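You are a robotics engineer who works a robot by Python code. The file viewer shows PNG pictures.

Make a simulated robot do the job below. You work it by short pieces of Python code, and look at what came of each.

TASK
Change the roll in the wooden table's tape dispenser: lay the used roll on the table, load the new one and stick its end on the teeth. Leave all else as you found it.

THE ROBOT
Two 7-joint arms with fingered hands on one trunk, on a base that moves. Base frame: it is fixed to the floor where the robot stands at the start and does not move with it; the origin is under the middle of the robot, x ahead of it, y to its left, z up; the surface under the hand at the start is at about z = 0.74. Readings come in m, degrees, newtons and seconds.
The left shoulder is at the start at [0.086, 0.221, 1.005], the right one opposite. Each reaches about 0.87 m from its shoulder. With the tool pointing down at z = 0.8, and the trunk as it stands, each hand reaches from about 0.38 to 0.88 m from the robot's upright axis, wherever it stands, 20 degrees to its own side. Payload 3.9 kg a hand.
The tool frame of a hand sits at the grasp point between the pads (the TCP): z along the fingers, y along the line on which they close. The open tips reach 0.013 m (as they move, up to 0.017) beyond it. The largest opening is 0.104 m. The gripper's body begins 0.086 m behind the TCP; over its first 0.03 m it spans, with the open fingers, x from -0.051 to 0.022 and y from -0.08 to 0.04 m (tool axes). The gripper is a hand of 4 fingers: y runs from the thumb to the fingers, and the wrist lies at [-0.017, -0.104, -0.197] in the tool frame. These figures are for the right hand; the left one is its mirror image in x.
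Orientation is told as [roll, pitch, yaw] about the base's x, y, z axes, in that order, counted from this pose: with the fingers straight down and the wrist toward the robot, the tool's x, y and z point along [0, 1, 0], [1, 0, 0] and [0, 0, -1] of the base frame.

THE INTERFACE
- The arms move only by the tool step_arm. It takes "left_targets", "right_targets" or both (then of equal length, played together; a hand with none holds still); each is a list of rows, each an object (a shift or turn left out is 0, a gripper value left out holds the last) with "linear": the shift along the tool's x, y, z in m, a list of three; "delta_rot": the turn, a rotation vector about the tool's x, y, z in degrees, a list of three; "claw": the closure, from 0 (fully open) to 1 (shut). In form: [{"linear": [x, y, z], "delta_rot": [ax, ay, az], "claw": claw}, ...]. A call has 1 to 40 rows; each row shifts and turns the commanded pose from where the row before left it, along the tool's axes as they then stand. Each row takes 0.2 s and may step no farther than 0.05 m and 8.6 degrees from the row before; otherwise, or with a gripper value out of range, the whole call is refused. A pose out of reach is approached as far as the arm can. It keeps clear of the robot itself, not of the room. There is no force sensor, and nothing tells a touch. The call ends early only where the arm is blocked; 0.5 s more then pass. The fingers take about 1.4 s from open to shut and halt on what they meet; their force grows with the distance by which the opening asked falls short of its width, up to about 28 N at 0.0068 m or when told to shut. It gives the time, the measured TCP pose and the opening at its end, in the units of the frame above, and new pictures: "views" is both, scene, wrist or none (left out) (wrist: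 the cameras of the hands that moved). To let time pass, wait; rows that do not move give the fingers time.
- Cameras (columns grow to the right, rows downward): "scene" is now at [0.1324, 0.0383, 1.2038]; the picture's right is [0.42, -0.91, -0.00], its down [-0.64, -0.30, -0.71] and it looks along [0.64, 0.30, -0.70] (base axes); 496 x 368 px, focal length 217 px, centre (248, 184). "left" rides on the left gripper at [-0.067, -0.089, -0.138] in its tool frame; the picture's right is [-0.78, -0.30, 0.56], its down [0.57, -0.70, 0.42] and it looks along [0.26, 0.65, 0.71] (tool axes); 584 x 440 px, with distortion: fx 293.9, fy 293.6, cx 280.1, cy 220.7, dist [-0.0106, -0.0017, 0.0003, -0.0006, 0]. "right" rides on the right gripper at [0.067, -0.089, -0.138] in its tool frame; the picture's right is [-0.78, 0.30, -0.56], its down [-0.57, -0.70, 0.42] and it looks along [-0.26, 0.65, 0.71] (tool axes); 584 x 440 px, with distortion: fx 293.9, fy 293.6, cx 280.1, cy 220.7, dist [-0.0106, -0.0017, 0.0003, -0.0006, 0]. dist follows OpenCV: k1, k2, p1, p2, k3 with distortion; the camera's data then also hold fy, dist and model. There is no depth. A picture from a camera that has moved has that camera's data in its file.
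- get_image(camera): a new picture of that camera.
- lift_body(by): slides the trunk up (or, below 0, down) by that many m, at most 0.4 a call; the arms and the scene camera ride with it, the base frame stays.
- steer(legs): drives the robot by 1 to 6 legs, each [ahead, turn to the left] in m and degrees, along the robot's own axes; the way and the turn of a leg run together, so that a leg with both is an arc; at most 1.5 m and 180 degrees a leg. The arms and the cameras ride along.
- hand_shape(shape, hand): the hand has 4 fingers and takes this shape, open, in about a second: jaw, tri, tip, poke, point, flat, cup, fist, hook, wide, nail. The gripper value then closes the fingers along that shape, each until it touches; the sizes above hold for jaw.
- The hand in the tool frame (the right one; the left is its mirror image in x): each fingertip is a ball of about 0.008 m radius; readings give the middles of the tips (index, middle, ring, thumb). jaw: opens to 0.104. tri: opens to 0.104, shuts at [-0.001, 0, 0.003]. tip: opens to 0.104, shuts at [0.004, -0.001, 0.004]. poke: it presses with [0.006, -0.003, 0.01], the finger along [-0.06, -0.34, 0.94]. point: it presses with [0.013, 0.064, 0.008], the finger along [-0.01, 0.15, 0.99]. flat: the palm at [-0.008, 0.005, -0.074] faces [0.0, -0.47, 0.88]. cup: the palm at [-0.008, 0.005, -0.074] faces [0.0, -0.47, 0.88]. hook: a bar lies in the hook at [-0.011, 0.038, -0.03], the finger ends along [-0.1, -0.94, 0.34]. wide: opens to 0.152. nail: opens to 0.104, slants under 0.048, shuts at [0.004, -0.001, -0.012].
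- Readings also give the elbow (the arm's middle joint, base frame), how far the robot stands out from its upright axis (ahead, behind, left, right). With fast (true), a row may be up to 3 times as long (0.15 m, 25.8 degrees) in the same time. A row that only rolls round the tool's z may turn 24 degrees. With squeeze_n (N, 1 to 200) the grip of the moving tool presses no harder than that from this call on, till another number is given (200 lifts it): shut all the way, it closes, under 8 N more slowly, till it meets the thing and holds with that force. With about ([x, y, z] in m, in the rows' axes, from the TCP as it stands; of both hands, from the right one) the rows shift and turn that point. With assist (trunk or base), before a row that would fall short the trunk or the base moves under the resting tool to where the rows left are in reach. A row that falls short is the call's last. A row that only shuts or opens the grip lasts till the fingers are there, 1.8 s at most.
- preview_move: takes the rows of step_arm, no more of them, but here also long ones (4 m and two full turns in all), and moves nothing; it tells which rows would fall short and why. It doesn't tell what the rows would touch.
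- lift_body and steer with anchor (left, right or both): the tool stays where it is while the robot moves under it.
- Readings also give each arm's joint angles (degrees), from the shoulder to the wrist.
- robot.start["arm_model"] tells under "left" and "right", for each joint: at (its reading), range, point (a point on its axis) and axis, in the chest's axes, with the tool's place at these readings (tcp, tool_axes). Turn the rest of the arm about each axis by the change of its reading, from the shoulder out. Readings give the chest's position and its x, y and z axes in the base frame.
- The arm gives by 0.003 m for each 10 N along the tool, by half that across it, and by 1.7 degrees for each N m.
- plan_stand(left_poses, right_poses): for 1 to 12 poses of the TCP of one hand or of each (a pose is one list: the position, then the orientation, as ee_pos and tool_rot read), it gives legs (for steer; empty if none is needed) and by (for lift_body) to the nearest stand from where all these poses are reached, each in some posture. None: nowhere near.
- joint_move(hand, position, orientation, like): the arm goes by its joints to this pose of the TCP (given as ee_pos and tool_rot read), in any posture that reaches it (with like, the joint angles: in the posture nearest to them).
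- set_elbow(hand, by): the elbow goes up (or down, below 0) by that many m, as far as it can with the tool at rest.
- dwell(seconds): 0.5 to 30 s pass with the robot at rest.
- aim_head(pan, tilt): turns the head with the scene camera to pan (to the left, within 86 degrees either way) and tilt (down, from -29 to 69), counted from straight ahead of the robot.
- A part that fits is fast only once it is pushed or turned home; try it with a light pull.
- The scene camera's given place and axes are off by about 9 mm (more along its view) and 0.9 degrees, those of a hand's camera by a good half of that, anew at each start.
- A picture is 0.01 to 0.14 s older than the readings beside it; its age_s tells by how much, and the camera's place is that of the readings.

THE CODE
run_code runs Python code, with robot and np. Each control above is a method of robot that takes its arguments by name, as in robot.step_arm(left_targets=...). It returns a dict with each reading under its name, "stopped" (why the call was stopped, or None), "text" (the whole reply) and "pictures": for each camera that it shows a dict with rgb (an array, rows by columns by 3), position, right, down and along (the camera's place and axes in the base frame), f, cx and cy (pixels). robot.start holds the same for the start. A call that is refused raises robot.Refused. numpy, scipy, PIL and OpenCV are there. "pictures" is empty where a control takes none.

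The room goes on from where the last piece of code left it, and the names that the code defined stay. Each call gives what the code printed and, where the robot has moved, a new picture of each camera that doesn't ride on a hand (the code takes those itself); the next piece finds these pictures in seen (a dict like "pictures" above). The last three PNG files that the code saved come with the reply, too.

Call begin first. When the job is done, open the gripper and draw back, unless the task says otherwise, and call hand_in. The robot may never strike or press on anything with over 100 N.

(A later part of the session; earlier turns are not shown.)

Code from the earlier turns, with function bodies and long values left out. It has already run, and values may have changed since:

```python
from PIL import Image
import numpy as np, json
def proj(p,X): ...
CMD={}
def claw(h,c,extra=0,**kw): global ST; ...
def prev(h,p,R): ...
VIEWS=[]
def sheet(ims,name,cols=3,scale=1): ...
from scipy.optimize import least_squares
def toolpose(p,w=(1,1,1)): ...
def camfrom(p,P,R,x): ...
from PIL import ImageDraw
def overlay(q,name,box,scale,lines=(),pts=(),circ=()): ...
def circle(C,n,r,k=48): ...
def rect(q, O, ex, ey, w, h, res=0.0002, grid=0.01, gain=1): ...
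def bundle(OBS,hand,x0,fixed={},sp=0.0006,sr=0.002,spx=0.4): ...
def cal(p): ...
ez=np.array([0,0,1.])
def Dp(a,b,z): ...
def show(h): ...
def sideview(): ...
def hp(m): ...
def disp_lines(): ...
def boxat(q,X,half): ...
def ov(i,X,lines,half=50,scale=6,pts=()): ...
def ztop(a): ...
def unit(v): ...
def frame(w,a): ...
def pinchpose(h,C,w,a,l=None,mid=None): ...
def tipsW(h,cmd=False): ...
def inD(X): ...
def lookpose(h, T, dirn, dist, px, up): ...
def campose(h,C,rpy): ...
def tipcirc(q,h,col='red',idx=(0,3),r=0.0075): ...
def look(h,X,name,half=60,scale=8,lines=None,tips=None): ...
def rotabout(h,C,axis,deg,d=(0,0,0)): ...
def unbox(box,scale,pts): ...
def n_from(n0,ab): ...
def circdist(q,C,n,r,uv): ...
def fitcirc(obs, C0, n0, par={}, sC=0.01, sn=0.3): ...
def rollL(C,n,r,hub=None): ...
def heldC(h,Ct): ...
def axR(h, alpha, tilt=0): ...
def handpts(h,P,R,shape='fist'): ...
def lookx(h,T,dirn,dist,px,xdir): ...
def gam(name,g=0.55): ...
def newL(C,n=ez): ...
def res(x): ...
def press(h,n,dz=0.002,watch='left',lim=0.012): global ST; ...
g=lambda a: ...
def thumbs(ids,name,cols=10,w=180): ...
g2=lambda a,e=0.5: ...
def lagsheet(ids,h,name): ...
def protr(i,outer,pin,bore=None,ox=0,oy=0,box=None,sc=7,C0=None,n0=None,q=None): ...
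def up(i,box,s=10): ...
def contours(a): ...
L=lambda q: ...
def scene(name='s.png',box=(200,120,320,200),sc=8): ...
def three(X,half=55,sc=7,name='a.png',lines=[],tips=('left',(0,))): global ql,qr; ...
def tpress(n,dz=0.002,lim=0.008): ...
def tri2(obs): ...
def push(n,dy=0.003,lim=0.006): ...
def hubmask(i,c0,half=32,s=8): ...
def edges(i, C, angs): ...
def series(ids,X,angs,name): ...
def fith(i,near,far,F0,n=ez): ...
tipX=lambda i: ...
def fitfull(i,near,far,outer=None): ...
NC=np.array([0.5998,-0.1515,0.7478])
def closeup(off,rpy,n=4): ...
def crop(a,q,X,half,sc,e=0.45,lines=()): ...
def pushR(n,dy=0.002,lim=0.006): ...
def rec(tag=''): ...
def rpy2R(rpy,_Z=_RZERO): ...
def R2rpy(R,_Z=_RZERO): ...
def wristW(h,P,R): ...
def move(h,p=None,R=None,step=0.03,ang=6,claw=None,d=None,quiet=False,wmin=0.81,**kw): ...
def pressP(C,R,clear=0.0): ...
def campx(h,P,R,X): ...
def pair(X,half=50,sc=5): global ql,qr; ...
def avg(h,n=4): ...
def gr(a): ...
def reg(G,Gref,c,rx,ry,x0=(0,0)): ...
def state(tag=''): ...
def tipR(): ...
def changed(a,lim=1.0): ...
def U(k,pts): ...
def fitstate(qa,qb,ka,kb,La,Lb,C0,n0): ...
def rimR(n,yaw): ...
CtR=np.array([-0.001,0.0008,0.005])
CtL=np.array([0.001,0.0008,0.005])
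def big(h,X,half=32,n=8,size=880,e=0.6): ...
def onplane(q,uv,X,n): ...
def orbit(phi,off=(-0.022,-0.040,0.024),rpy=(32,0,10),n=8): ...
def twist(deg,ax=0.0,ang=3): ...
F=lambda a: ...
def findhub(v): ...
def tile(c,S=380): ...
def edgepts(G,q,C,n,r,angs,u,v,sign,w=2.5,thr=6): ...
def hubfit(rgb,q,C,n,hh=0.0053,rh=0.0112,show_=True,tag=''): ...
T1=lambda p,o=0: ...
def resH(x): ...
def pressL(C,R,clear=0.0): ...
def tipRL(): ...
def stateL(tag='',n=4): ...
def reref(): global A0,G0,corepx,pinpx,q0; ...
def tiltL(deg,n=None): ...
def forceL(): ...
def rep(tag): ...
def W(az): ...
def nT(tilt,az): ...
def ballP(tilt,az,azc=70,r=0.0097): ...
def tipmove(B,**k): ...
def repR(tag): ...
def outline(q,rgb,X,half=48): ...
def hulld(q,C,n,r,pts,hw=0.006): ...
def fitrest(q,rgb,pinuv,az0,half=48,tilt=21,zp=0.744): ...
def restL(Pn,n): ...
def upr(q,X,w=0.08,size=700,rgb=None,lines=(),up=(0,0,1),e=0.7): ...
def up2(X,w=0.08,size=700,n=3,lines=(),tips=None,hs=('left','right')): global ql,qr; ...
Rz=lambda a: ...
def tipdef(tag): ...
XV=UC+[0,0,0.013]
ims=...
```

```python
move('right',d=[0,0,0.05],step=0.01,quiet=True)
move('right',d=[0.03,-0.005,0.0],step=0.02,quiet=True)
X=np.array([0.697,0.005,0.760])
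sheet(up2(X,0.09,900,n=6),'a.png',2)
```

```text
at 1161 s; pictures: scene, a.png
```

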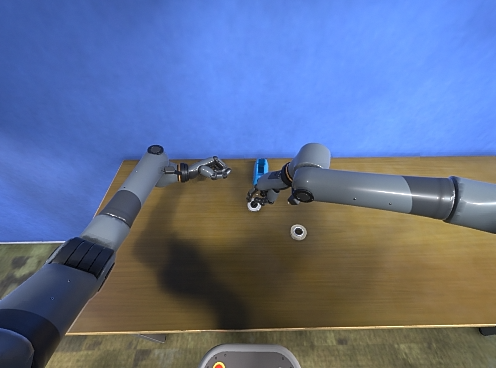

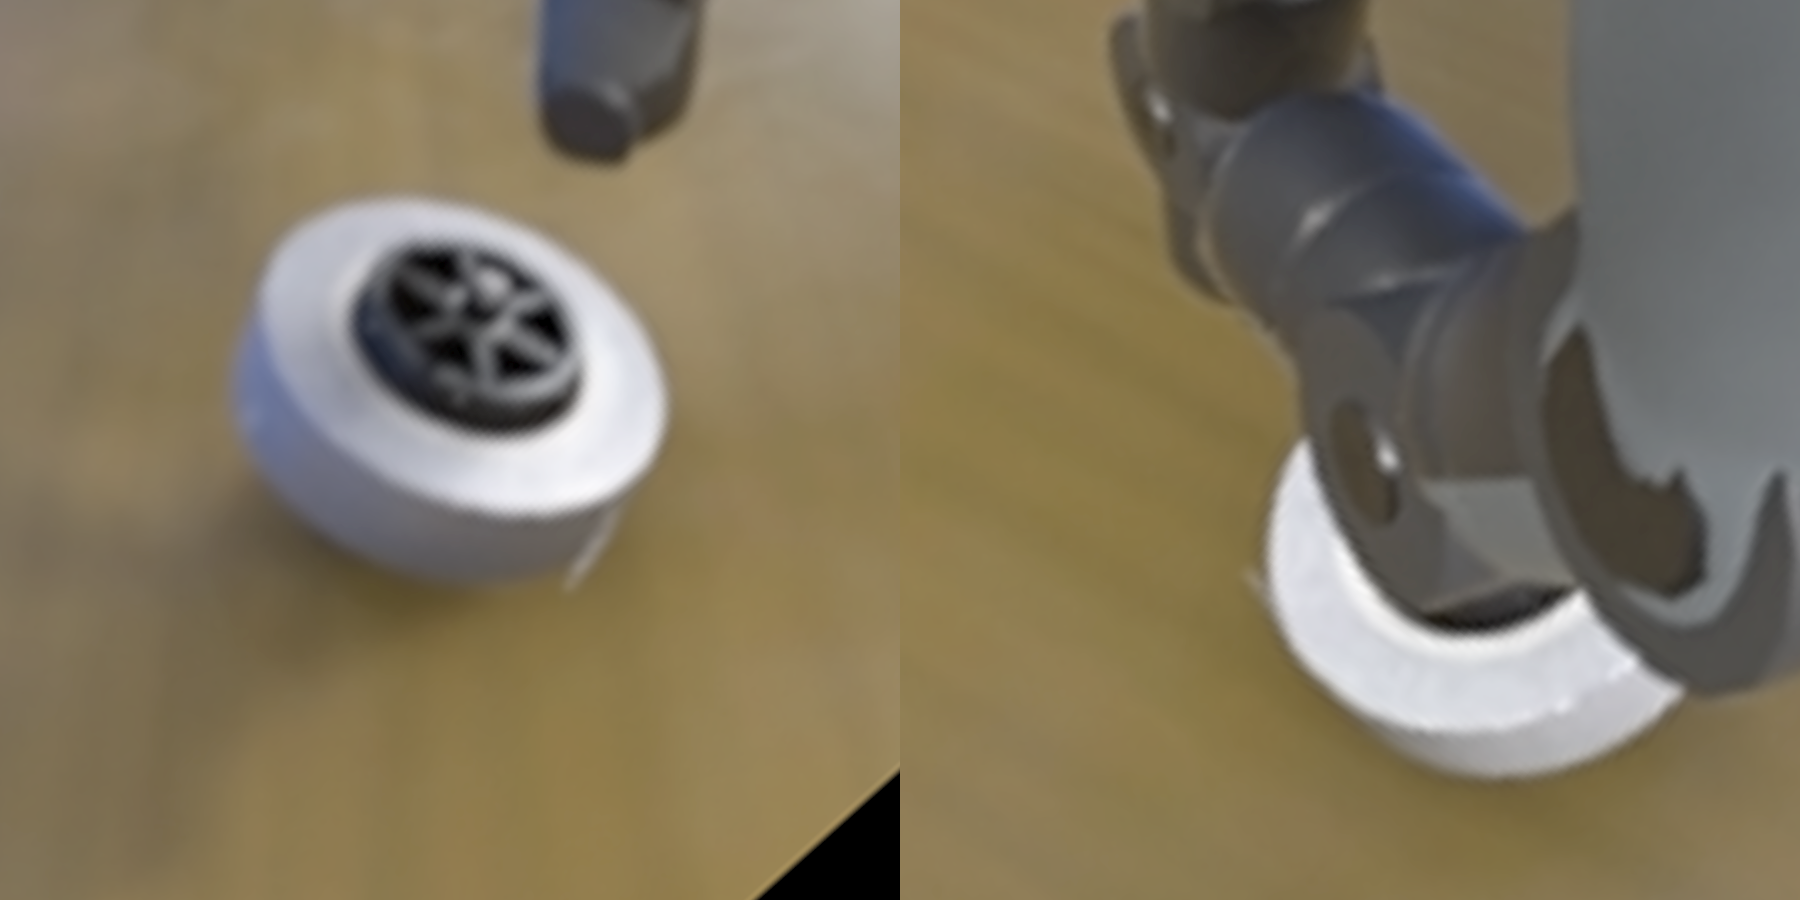

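```python
print(len(VIEWS),[k for k in VIEWS[0].keys()])
sel=[];last={}
for i,v in enumerate(VIEWS[:260]):
    p=np.array(v['position']);h=v['hand']
    if h=='right' and (h not in last or np.linalg.norm(p-last[h])>0.008): sel.append(i);last[h]=p
print(sel)
ims=[]
for i in sel[:30]:
    im=Image.fromarray(VIEWS[i]['rgb']).resize((350,264));ImageDraw.Draw(im).text((3,3),str(i),fill='red',font_size=22);ims.append(np.array(im))
sheet(ims,'a.png',5)
```

```text
1088 ['position', 'right', 'down', 'along', 'f', 'cx', 'cy', 'fy', 'dist', 'model', 'age_s', 'rgb', 'hand', 'cmd', 'meas', 'dot', 'D']
[0, 2, 3, 4, 5, 6, 7, 8, 9, 10, 11, 12, 13, 14, 15, 24, 39, 50, 52, 53, 55, 59, 67, 84, 89, 91, 109, 111, 113, 121, 125, 127, 128, 131, 186, 189, 196, 198, 199, 201, 203, 205, 218, 221, 239, 240, 246, 250]
at 1161 s; pictures: a.png
```

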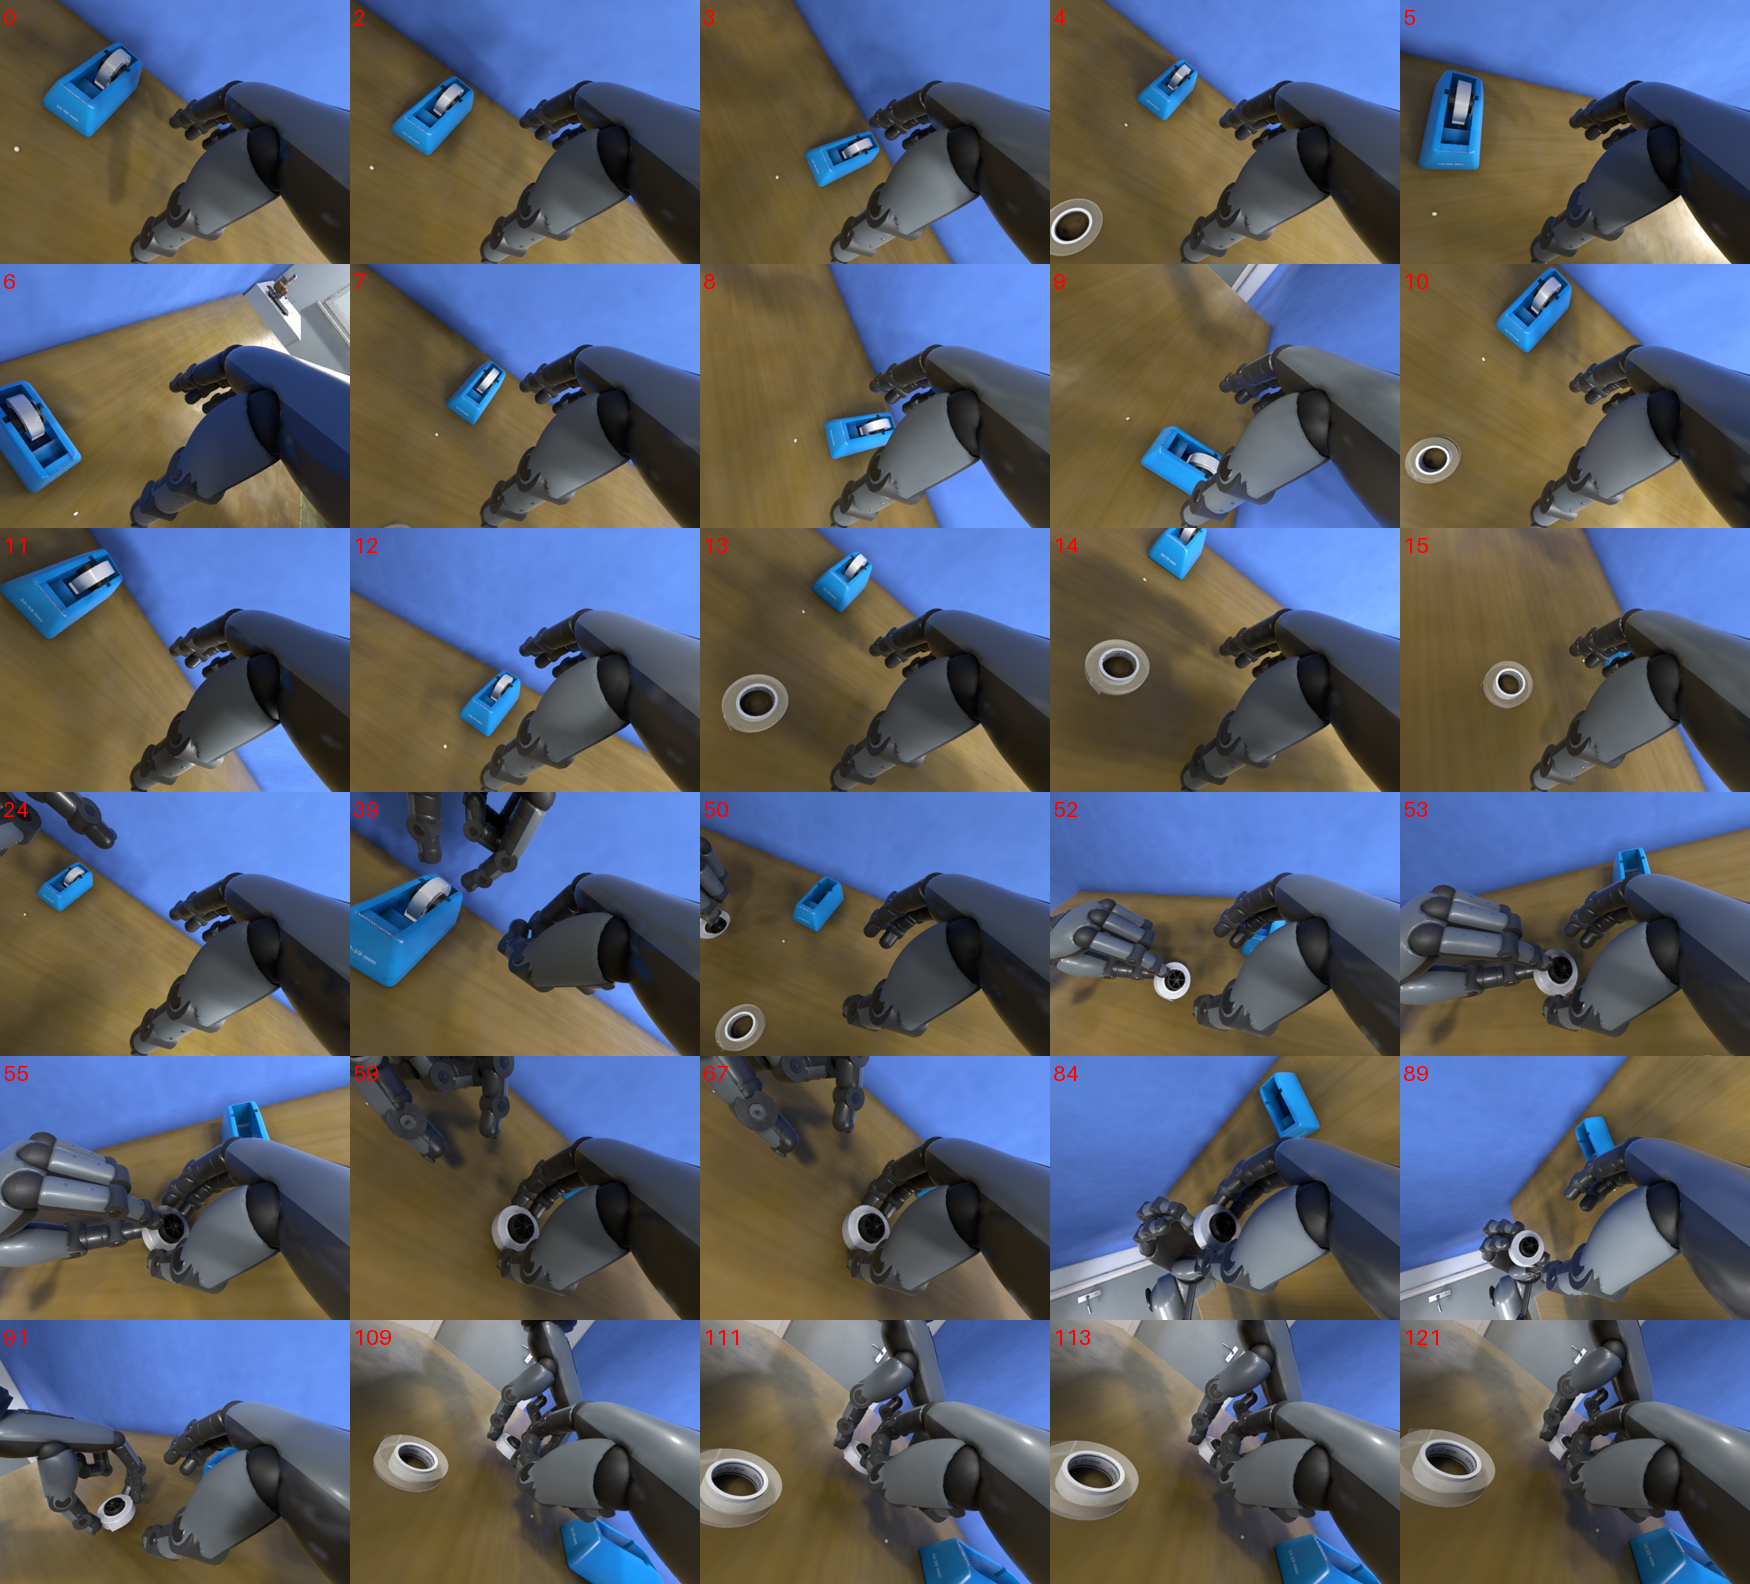

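```python
def crop(i,u,v,half=42,size=580,e=0.55,idx=None):
    a=np.mean([VIEWS[j]['rgb'].astype(float) for j in (idx or [i])],0)
    im=Image.fromarray(a.clip(0,255).astype(np.uint8)).crop((u-half,v-half,u+half,v+half)).resize((size,size),Image.LANCZOS)
    im=Image.fromarray(np.array(g2(np.array(im),e)));ImageDraw.Draw(im).text((3,3),str(i),fill='red',font_size=22);return np.array(im)
k=584/350
L=[(0,116,68),(11,90,50),(39,80,104),(52,122,188),(53,156,180),(59,165,172),(67,166,172),(89,126,190),(91,116,192)]
sheet([crop(i,int(u*k),int(v*k),48) for i,u,v in L],'a.png',3)
```

```text
at 1161 s; pictures: a.png
```

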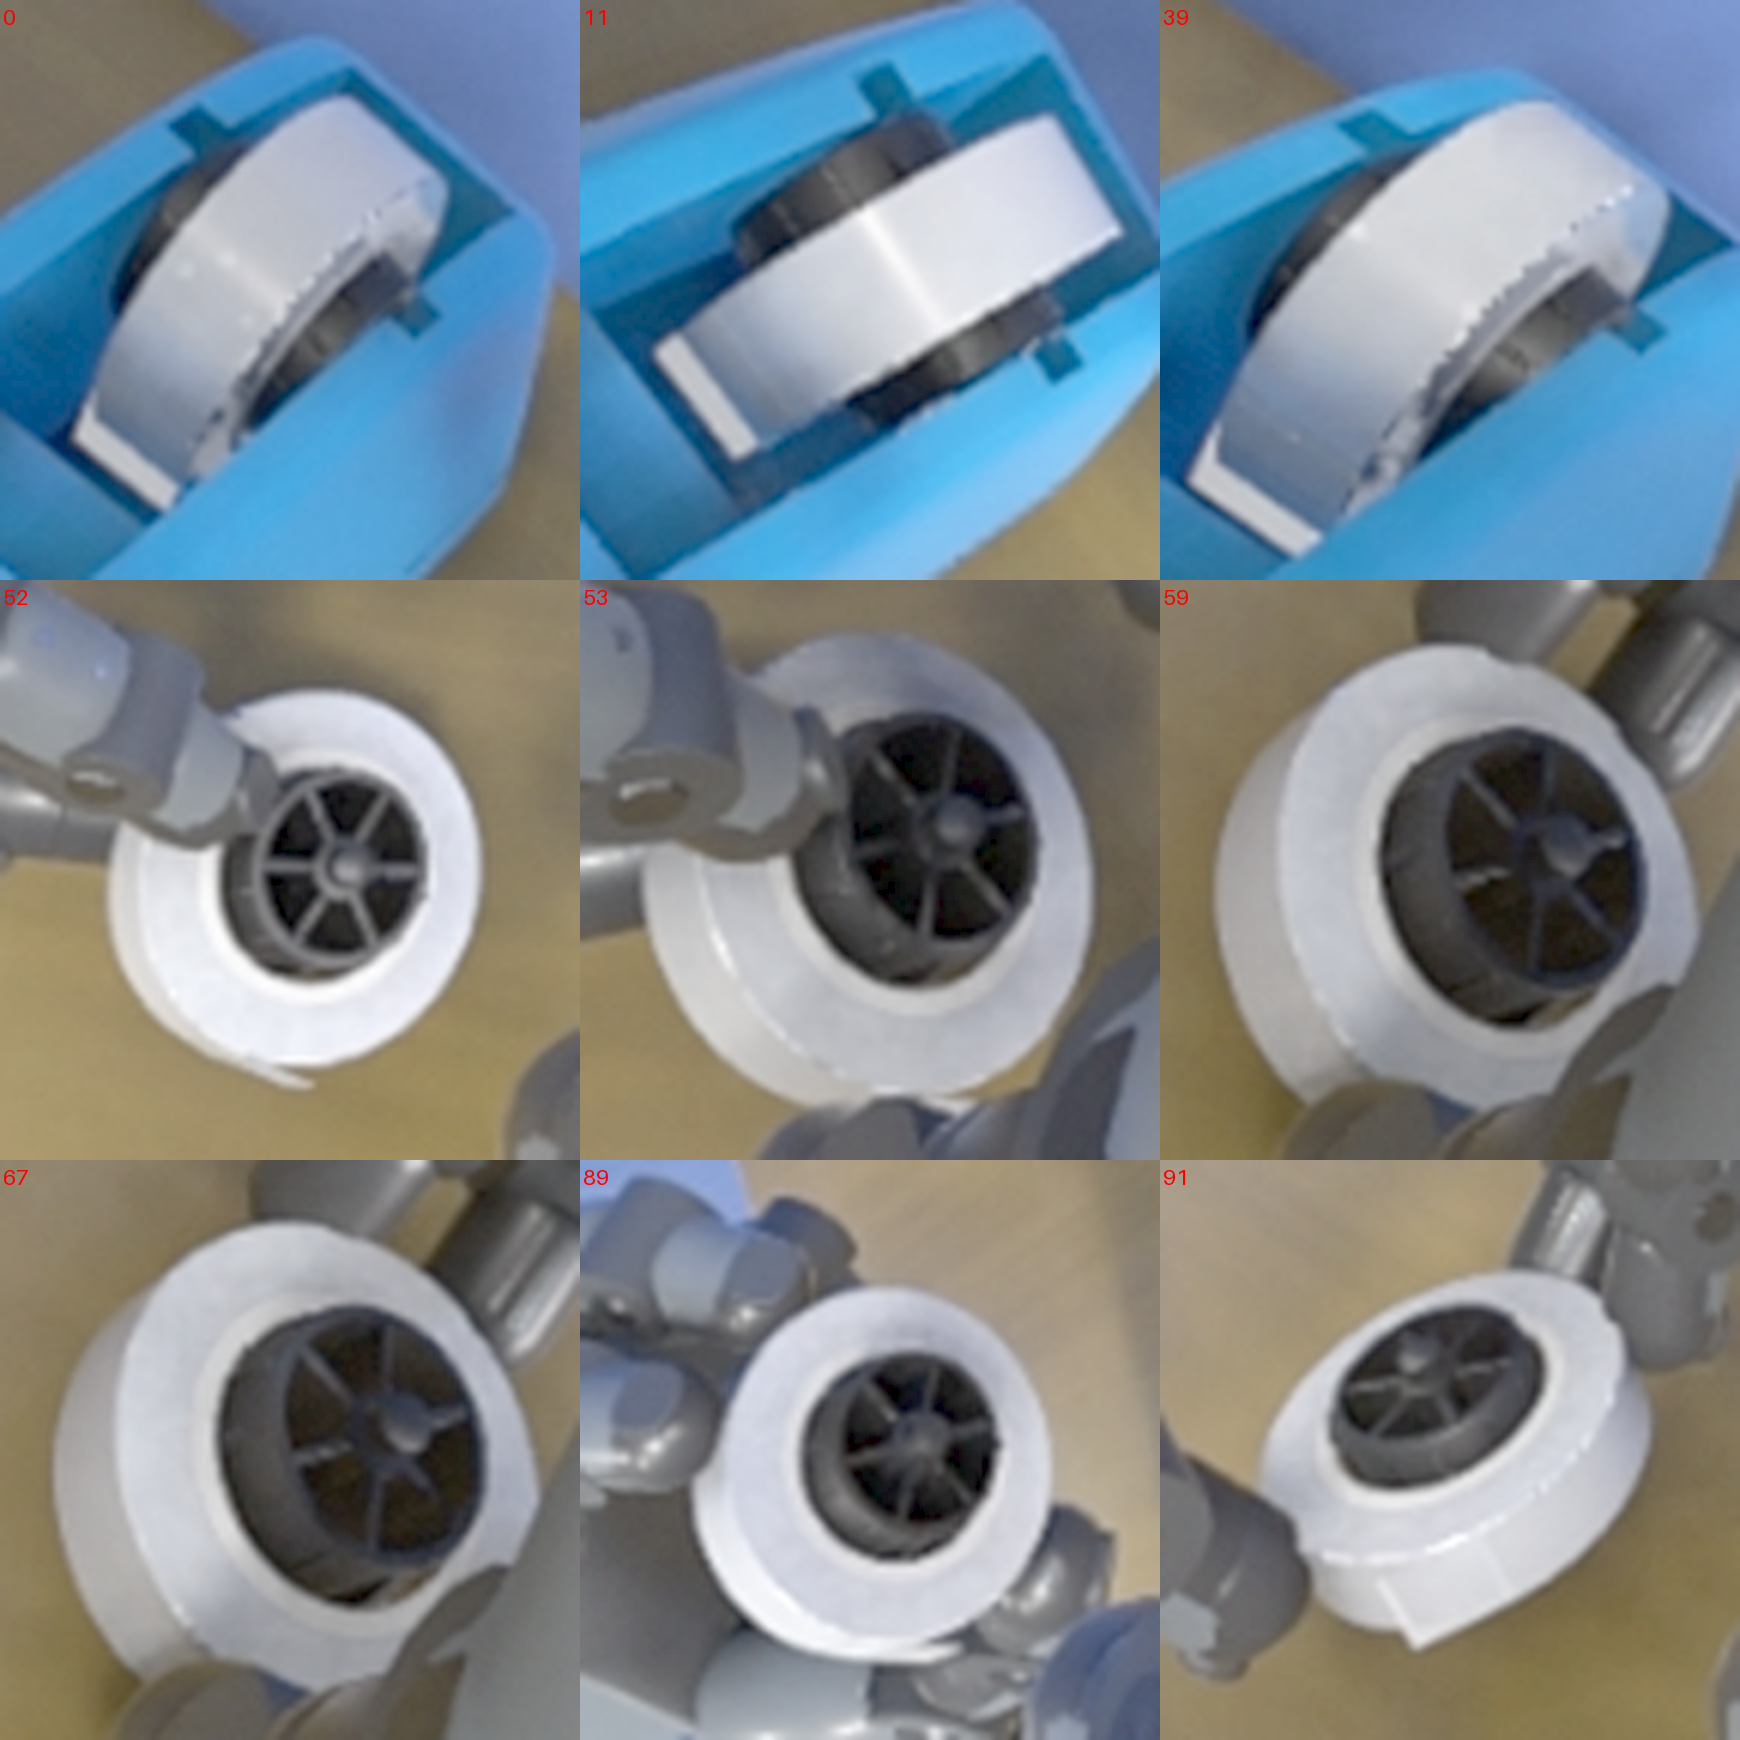

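```python
print(CtR,CtL,NC)
move('right',d=[0.035,-0.012,0.005],step=0.02,quiet=True)
a,q=avg('right',6)
im=big('right',X,45,6,900,0.6);Image.fromarray(np.array(im)).save('a.png');print(boxat(q,X,45))
```

```text
[-0.001   0.0008  0.005 ] [0.001  0.0008 0.005 ] [ 0.5998 -0.1515  0.7478]
(190, 161, 280, 251)
at 1162 s; pictures: scene, a.png
```

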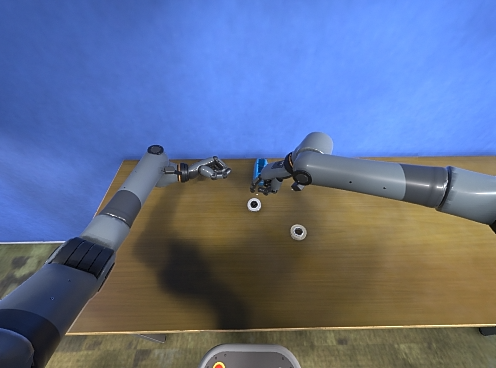

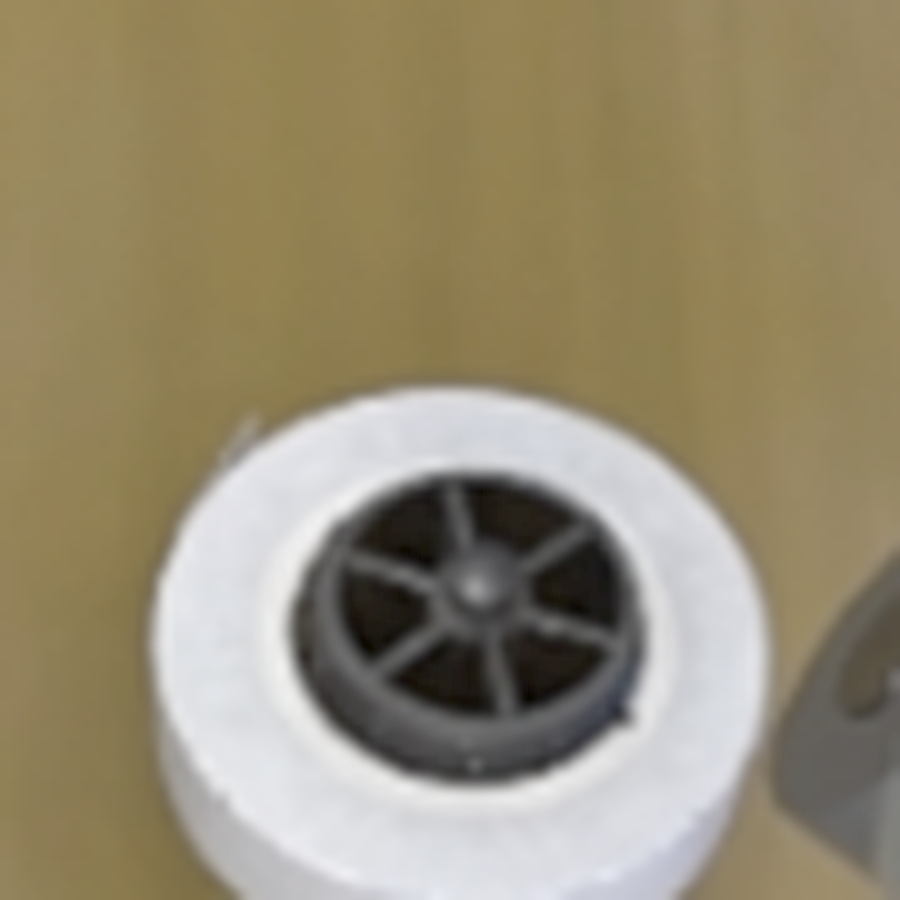

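```python
bx=boxat(q,X,45)
pin=unbox(bx,10,[[478,585]])[0]
PIN,UN,UC,AZ=fitrest(q,a,pin,140)
nb=onplane(q,unbox(bx,10,[[626,716]])[0],UC+UN*0.006,UN)-UC-UN*0.006
AZ1=np.degrees(np.arctan2(nb[1],nb[0]));print('nub az',AZ1,np.linalg.norm(nb),UC,UN)
sheet(up2(UC,0.08,700,n=1,lines=restL(PIN,UN)),'a.png',2)
Rg=rimR(UN,AZ-90);print(R2rpy(Rg))
Pg=UC-Rg@CtR
prev('right',Pg+UN*0.05,Rg)
```

```text
fit [  0.703   -0.0141 151.0567  21.3791   0.0223] med 0.11638197425422447
nub az -34.821702341225624 0.013203938496914112 [ 0.6988 -0.0118  0.7564] [-0.319   0.1764  0.9312]
[-21.3791   0.      61.0567]
every row is in reach
right fingertips at the last pose, as now bent (base frame): [[0.699, 0.057, 0.803], [0.667, -0.004, 0.864], [0.68, -0.014, 0.876], [0.671, 0.036, 0.825]]
at 1162 s; pictures: scene, a.png
```

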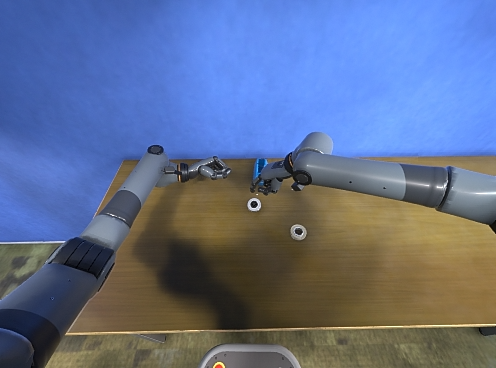

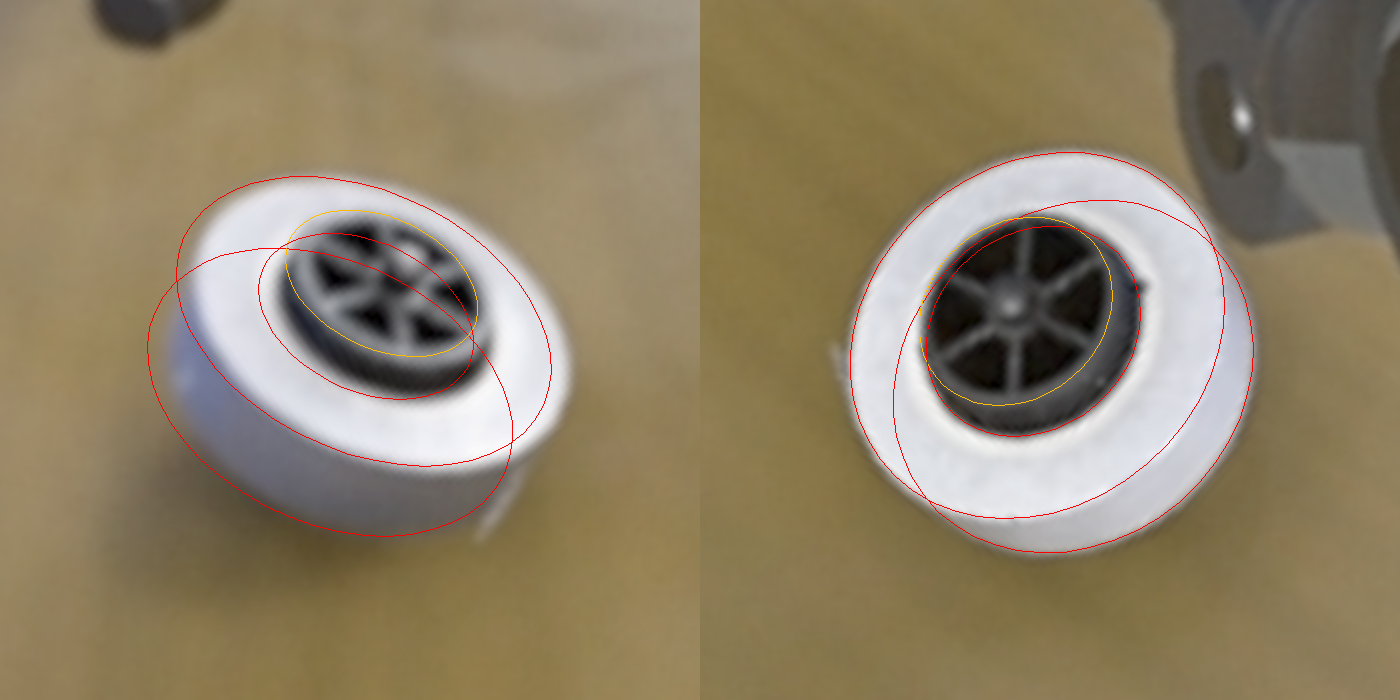

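```python
move('left',d=[0,0.05,0.005],quiet=True)
move('right',d=[-0.02,0,0.04],quiet=True)
ST=robot.hand_shape(shape='tri',hand='right');claw('right',0.42,2,squeeze_n=8)
move('right',Pg+UN*0.06,Rg,step=0.02,ang=5)
move('right',Pg+UN*0.022,step=0.012)
a,q=avg('right',3)
pin=proj(q,PIN+UN*0.028)[0]
sheet(up2(UC+UN*0.01,0.11,800,n=2,lines=restL(PIN,UN),tips=('right',(0,1,3))),'a.png',2)
```

```text
right gap 0.0598 tips [[0.0105, 0.0384, 0.0035], [-0.0111, 0.0376, 0.0044], [-0.0297, -0.007, -0.0551], [-0.0006, -0.0374, 0.0034]] None
right pos [ 0.6758 -0.0015  0.818 ] rpy [-21.1   0.   61.2] gap 0.06 err mm [-1.  -0.9  1.5] deg 0.31 q [57.0, 48.8, -80.4, 114.5, 27.4, -50.1, 28.3] elbow [0.4356, -0.3856, 1.062] chest z 1.1485 
right pos [ 0.6887 -0.007   0.7813] rpy [-21.    0.   61.2] gap 0.06 err mm [-0.2  0.3  0.1] deg 0.41 q [54.3, 46.6, -81.4, 108.3, 24.8, -45.6, 27.3] elbow [0.4368, -0.3739, 1.0427] chest z 1.1485
at 1169 s; pictures: scene, a.png
```

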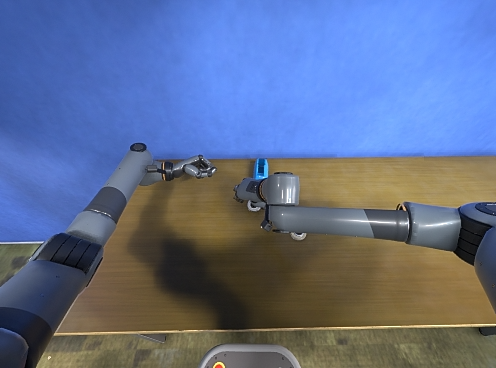

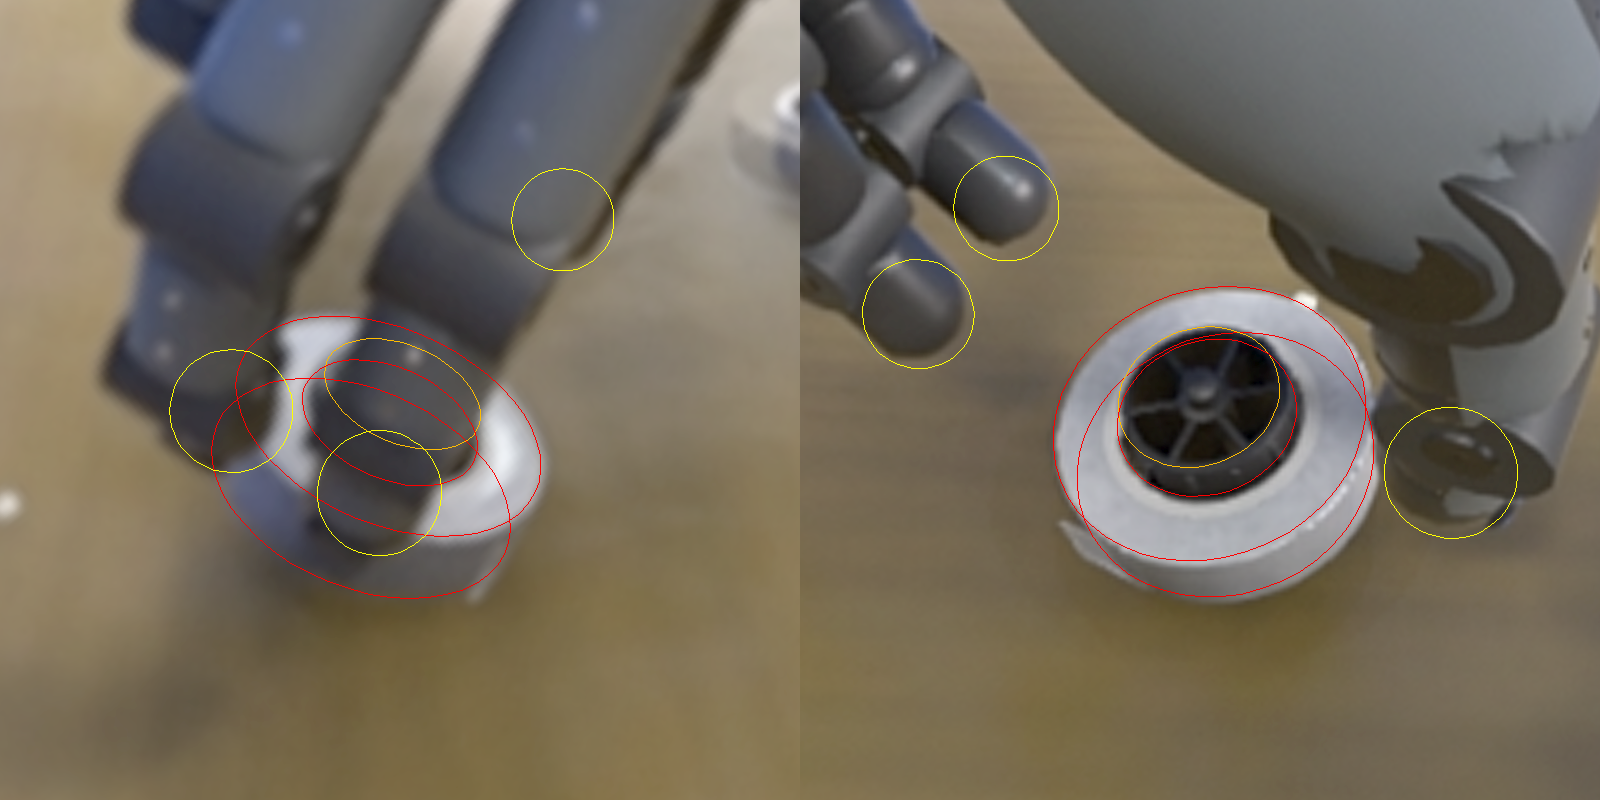

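```python
move('right',Pg+UN*0.0005,step=0.008)
claw('right',0.53,1)
claw('right',1.0,2,squeeze_n=8)
im1=up2(UC,0.09,600,n=1,hs=('right',))
move('right',d=[0,0,0.04],step=0.008,quiet=True)
Rv=rpy2R([0,0,61]);C=heldC('right',CtR)
move('right',C-Rv@CtR,Rv,ang=4)
C=heldC('right',CtR)
sheet(im1+up2(C,0.09,600,n=3,lines=rollL(C,ez,0.0223,[0.0113])),'a.png',3)
```

```text
right pos [ 0.6947 -0.012   0.7628] rpy [-21.    0.   61.2] gap 0.06 err mm [-1.1 -0.9  1.7] deg 0.41 q [52.8, 45.4, -81.9, 104.9, 23.5, -43.1, 26.7] elbow [0.4326, -0.3754, 1.0349] chest z 1.1485 
right gap 0.0488 tips [[0.0095, 0.0326, 0.0034], [-0.0111, 0.0318, 0.0037], [-0.0304, -0.0068, -0.0537], [-0.0005, -0.0331, 0.0031]] None
right gap 0.0381 tips [[0.0089, 0.0268, 0.0041], [-0.0111, 0.028, 0.0042], [-0.0298, -0.0069, -0.061], [-0.0005, -0.0286, 0.0036]] None
right pos [ 0.6939 -0.0121  0.8017] rpy [ 0.  -0.1 60.8] gap 0.0374 err mm [-1.8  0.   0.5] deg 0.22 q [63.9, 50.4, -80.7, 103.9, 67.1, -37.2, 11.1] elbow [0.4526, -0.3803, 1.095] chest z 1.148
at 1176 s; pictures: scene, a.png
```

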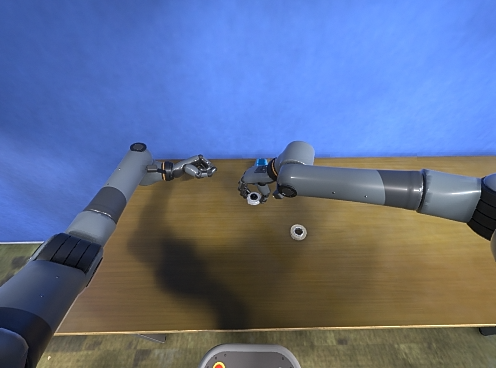

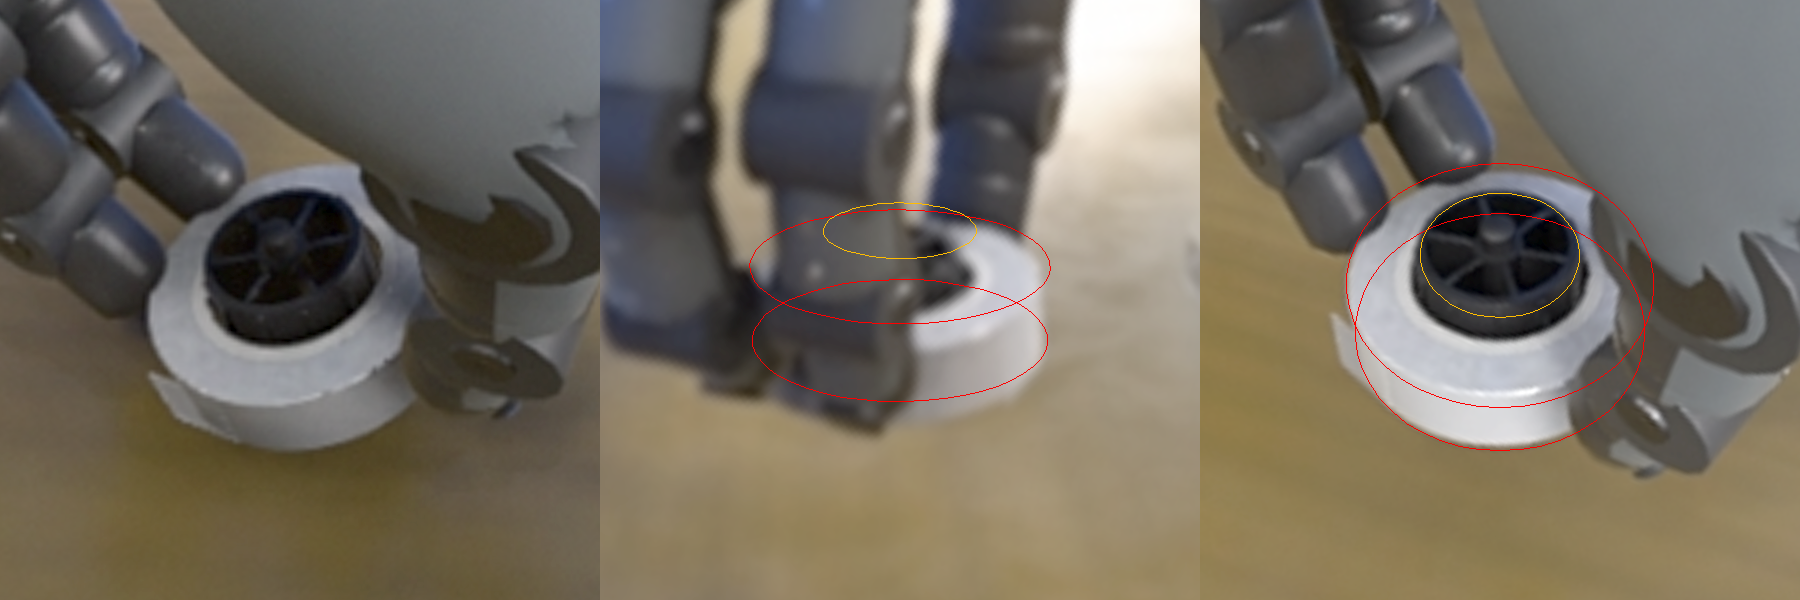

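```python
Rv=rpy2R([0,0,36])
move('right',NC+[0,0,0.05]-Rv@CtR,Rv,step=0.02,ang=4)
C=heldC('right',CtR)
ims=up2(NC+[0,0,0.025],0.13,900,n=4,lines=rollL(C,ez,0.0223,[0.0113])+newL(NC),hs=('right',))
move('right',NC+[0,0,0.027]-Rv@CtR,step=0.012)
C=heldC('right',CtR)
ims+=up2(NC+[0,0,0.015],0.10,900,n=4,lines=rollL(C,ez,0.0223,[0.0113])+newL(NC),hs=('right',))
sheet(ims,'a.png',2)
```

```text
right pos [ 0.5984 -0.1521  0.8044] rpy [ 0.1  0.  36.1] gap 0.0374 err mm [-0.2 -0.9  1.6] deg 0.14 q [39.3, 79.7, -72.1, 132.2, 33.1, -38.9, 47.8] elbow [0.3191, -0.4912, 1.1151] chest z 1.1481 
right pos [ 0.5969 -0.1509  0.781 ] rpy [ 0.1  0.  36.1] gap 0.0374 err mm [-1.7  0.3  1.2] deg 0.14 q [37.8, 77.0, -74.3, 128.9, 28.4, -37.3, 49.3] elbow [0.3201, -0.4881, 1.0995] chest z 1.1493
at 1179 s; pictures: scene, a.png
```

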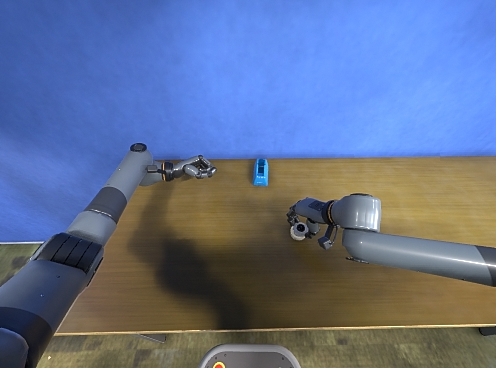

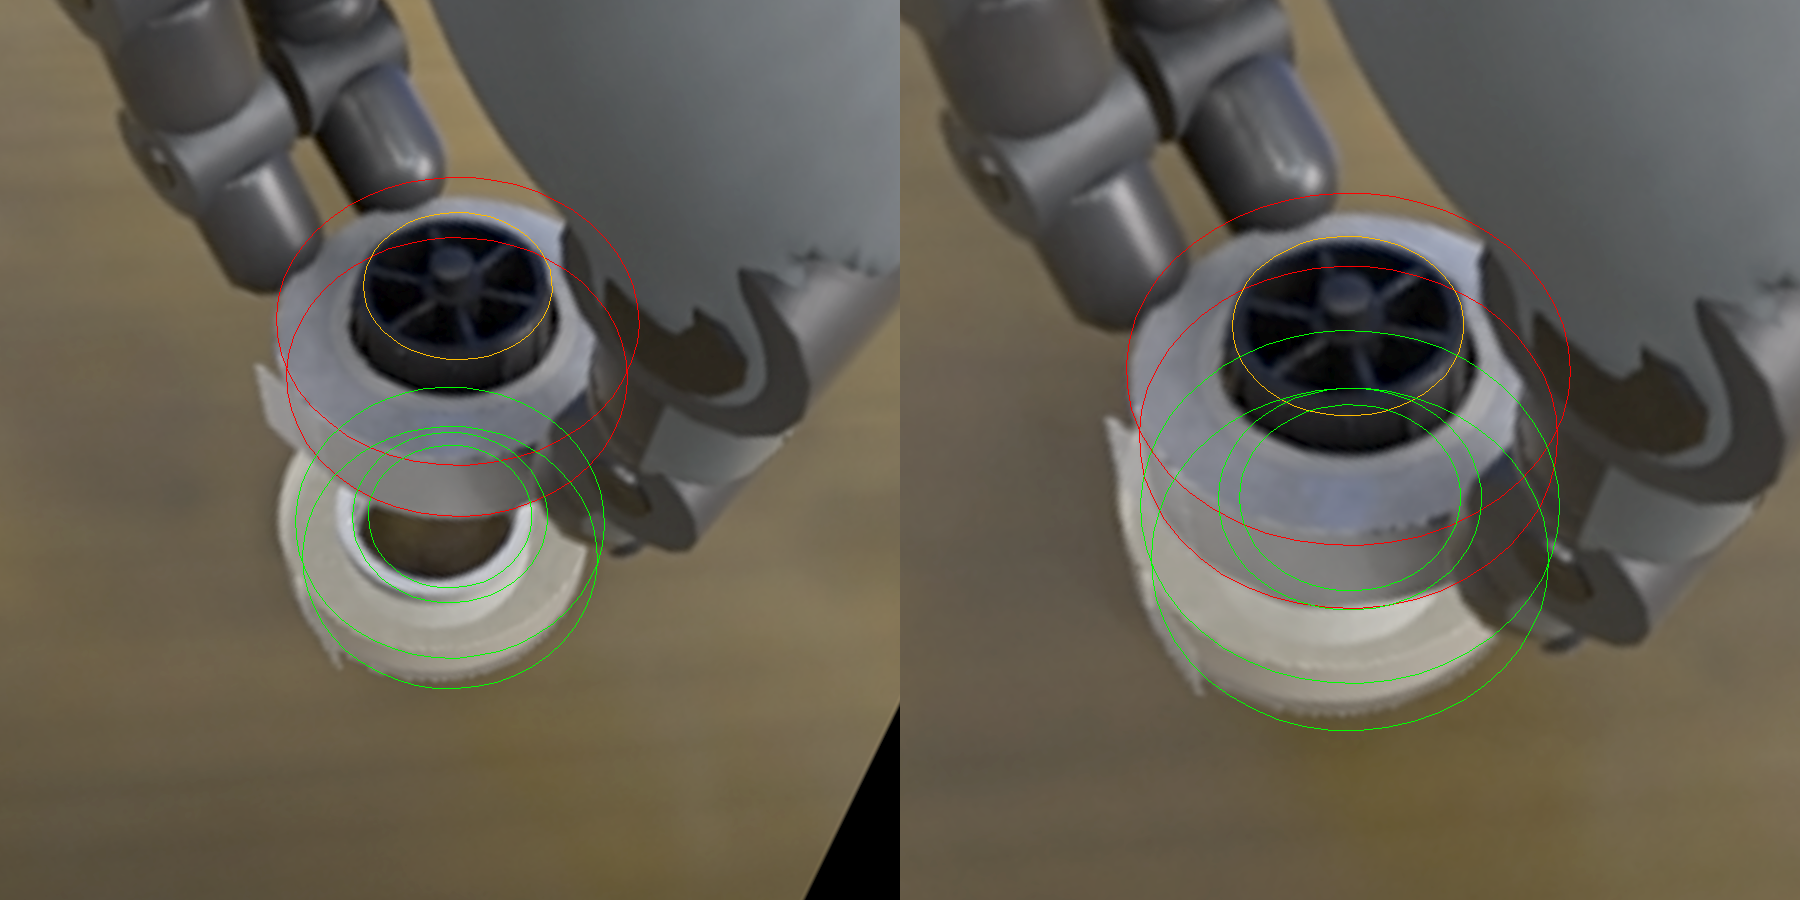

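```python
def unupr(q,X,w,size,pts,up=(0,0,1)):
    X=np.array(X,float);d=unit(X-q['position']);r=unit(np.cross(d,up));u=np.cross(r,d)
    g=np.array(pts,float)/size*w-w/2
    return proj(q,X+g[:,:1]*r-g[:,1:]*u)
a,q=avg('right',8);XV=NC+[0,0,0.012]
Image.fromarray(np.array(upr(q,XV,0.075,1200,a,e=0.6))).save('a.png')
print(q['P'],CMD['right'][0])
```

```text
[ 0.5978 -0.151   0.7801] [ 0.5986 -0.1512  0.7798]
at 1179 s; pictures: a.png
```

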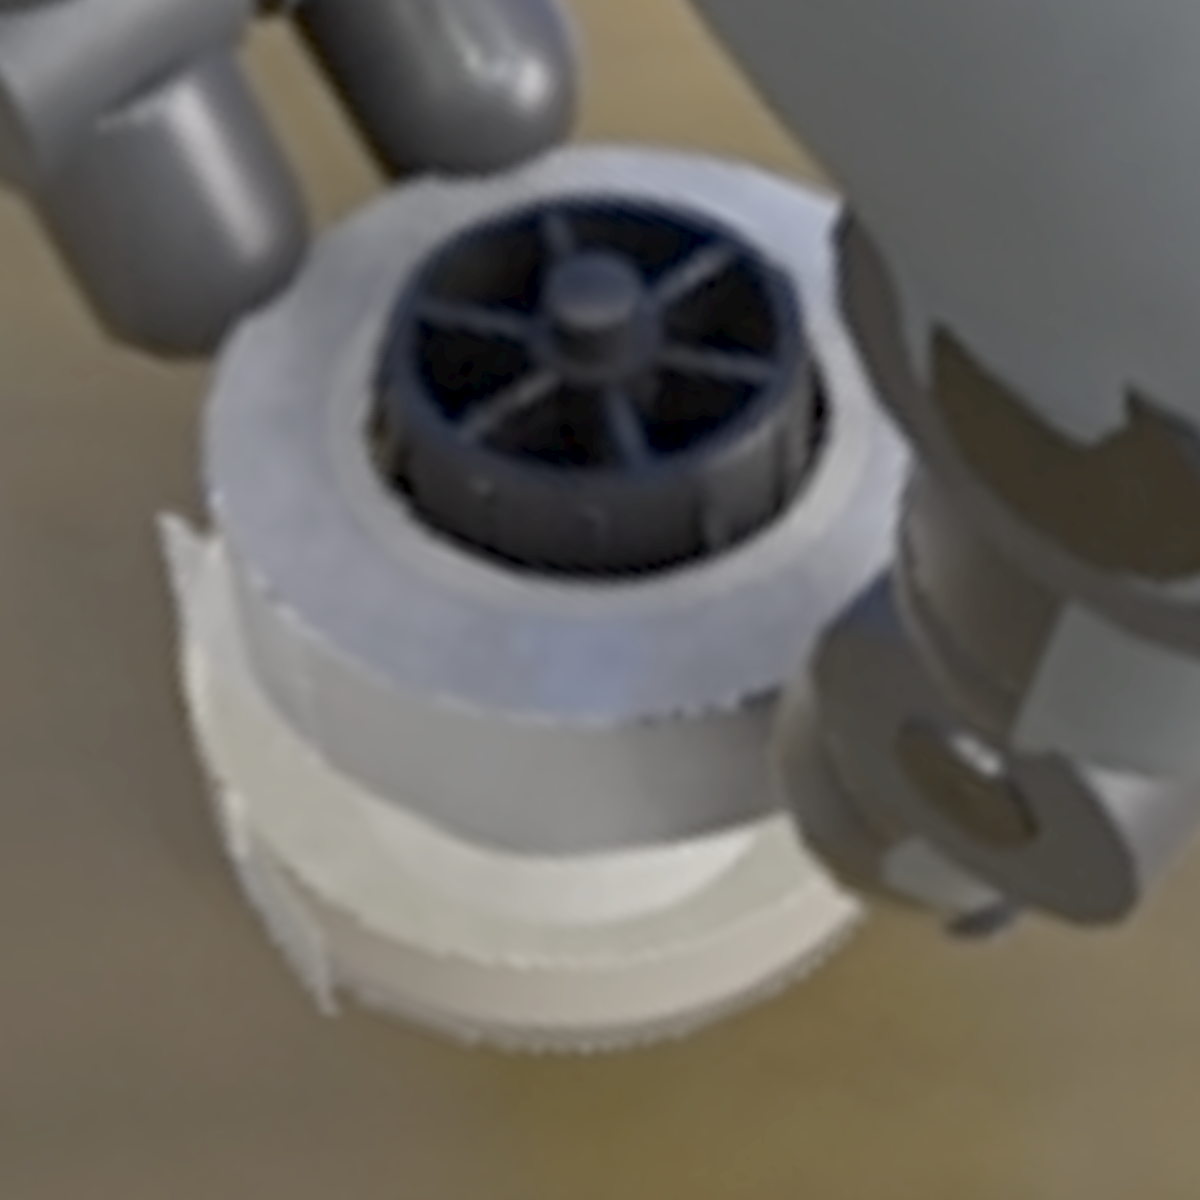

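```python
U=lambda p:unupr(q,XV,0.075,1200,p)
Cu,nu,_=fitcirc([(q,U([[203,440],[222,355],[345,215],[600,145],[720,158],[825,197],[260,585],[350,660],[450,705],[570,722],[680,712],[760,692]]),0.006,0.0223),
 (q,U([[275,700],[350,775],[450,832],[570,857],[680,845],[770,817]]),-0.006,0.0223),
 (q,U([[368,440],[420,520],[510,567],[600,580],[700,562],[790,505],[833,420]]),0.006,0.0128),
 (q,U([[385,350],[430,260],[520,205],[610,193],[720,215],[795,280],[810,350],[750,440],[620,487],[480,465]]),0.0113,0.0113)],heldC('right',CtR),ez,sC=0.003)
pts=[U([[186,660],[205,750],[250,830],[330,900],[430,947],[560,968],[690,950],[800,900]]),U([[380,1005],[470,1038],[570,1050],[680,1035],[780,990],[850,930]])]
s=least_squares(lambda x:np.r_[circdist(q,np.r_[x,0.7538],ez,0.0242,pts[0]),circdist(q,np.r_[x,0.7418],ez,0.0242,pts[1])],NC[:2],x_scale=0.001)
print(s.x,np.round(s.fun,2));print('hub bottom',Cu-nu*0.0113, 'tool',q['R'].T@(Cu-q['P']),q['R'].T@nu)
```

```text
C [ 0.5975 -0.1517  0.7758] n [0.1113 0.0272 0.9934] {} rms px 0.42 sd mm [0.5 0.1 0.6] deg [0.6 0.6]
[ 0.6017 -0.1493] [ 0.24  0.11  0.22  0.05  0.04  0.16  0.25  0.43 -0.36 -0.4  -0.27 -0.09
 -0.02 -0.02]
hub bottom [ 0.5962 -0.152   0.7646] tool [-0.0004 -0.0006  0.0043] [-0.0426  0.1061 -0.9934]
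at 1179 s; pictures: none, as the robot has not moved
```

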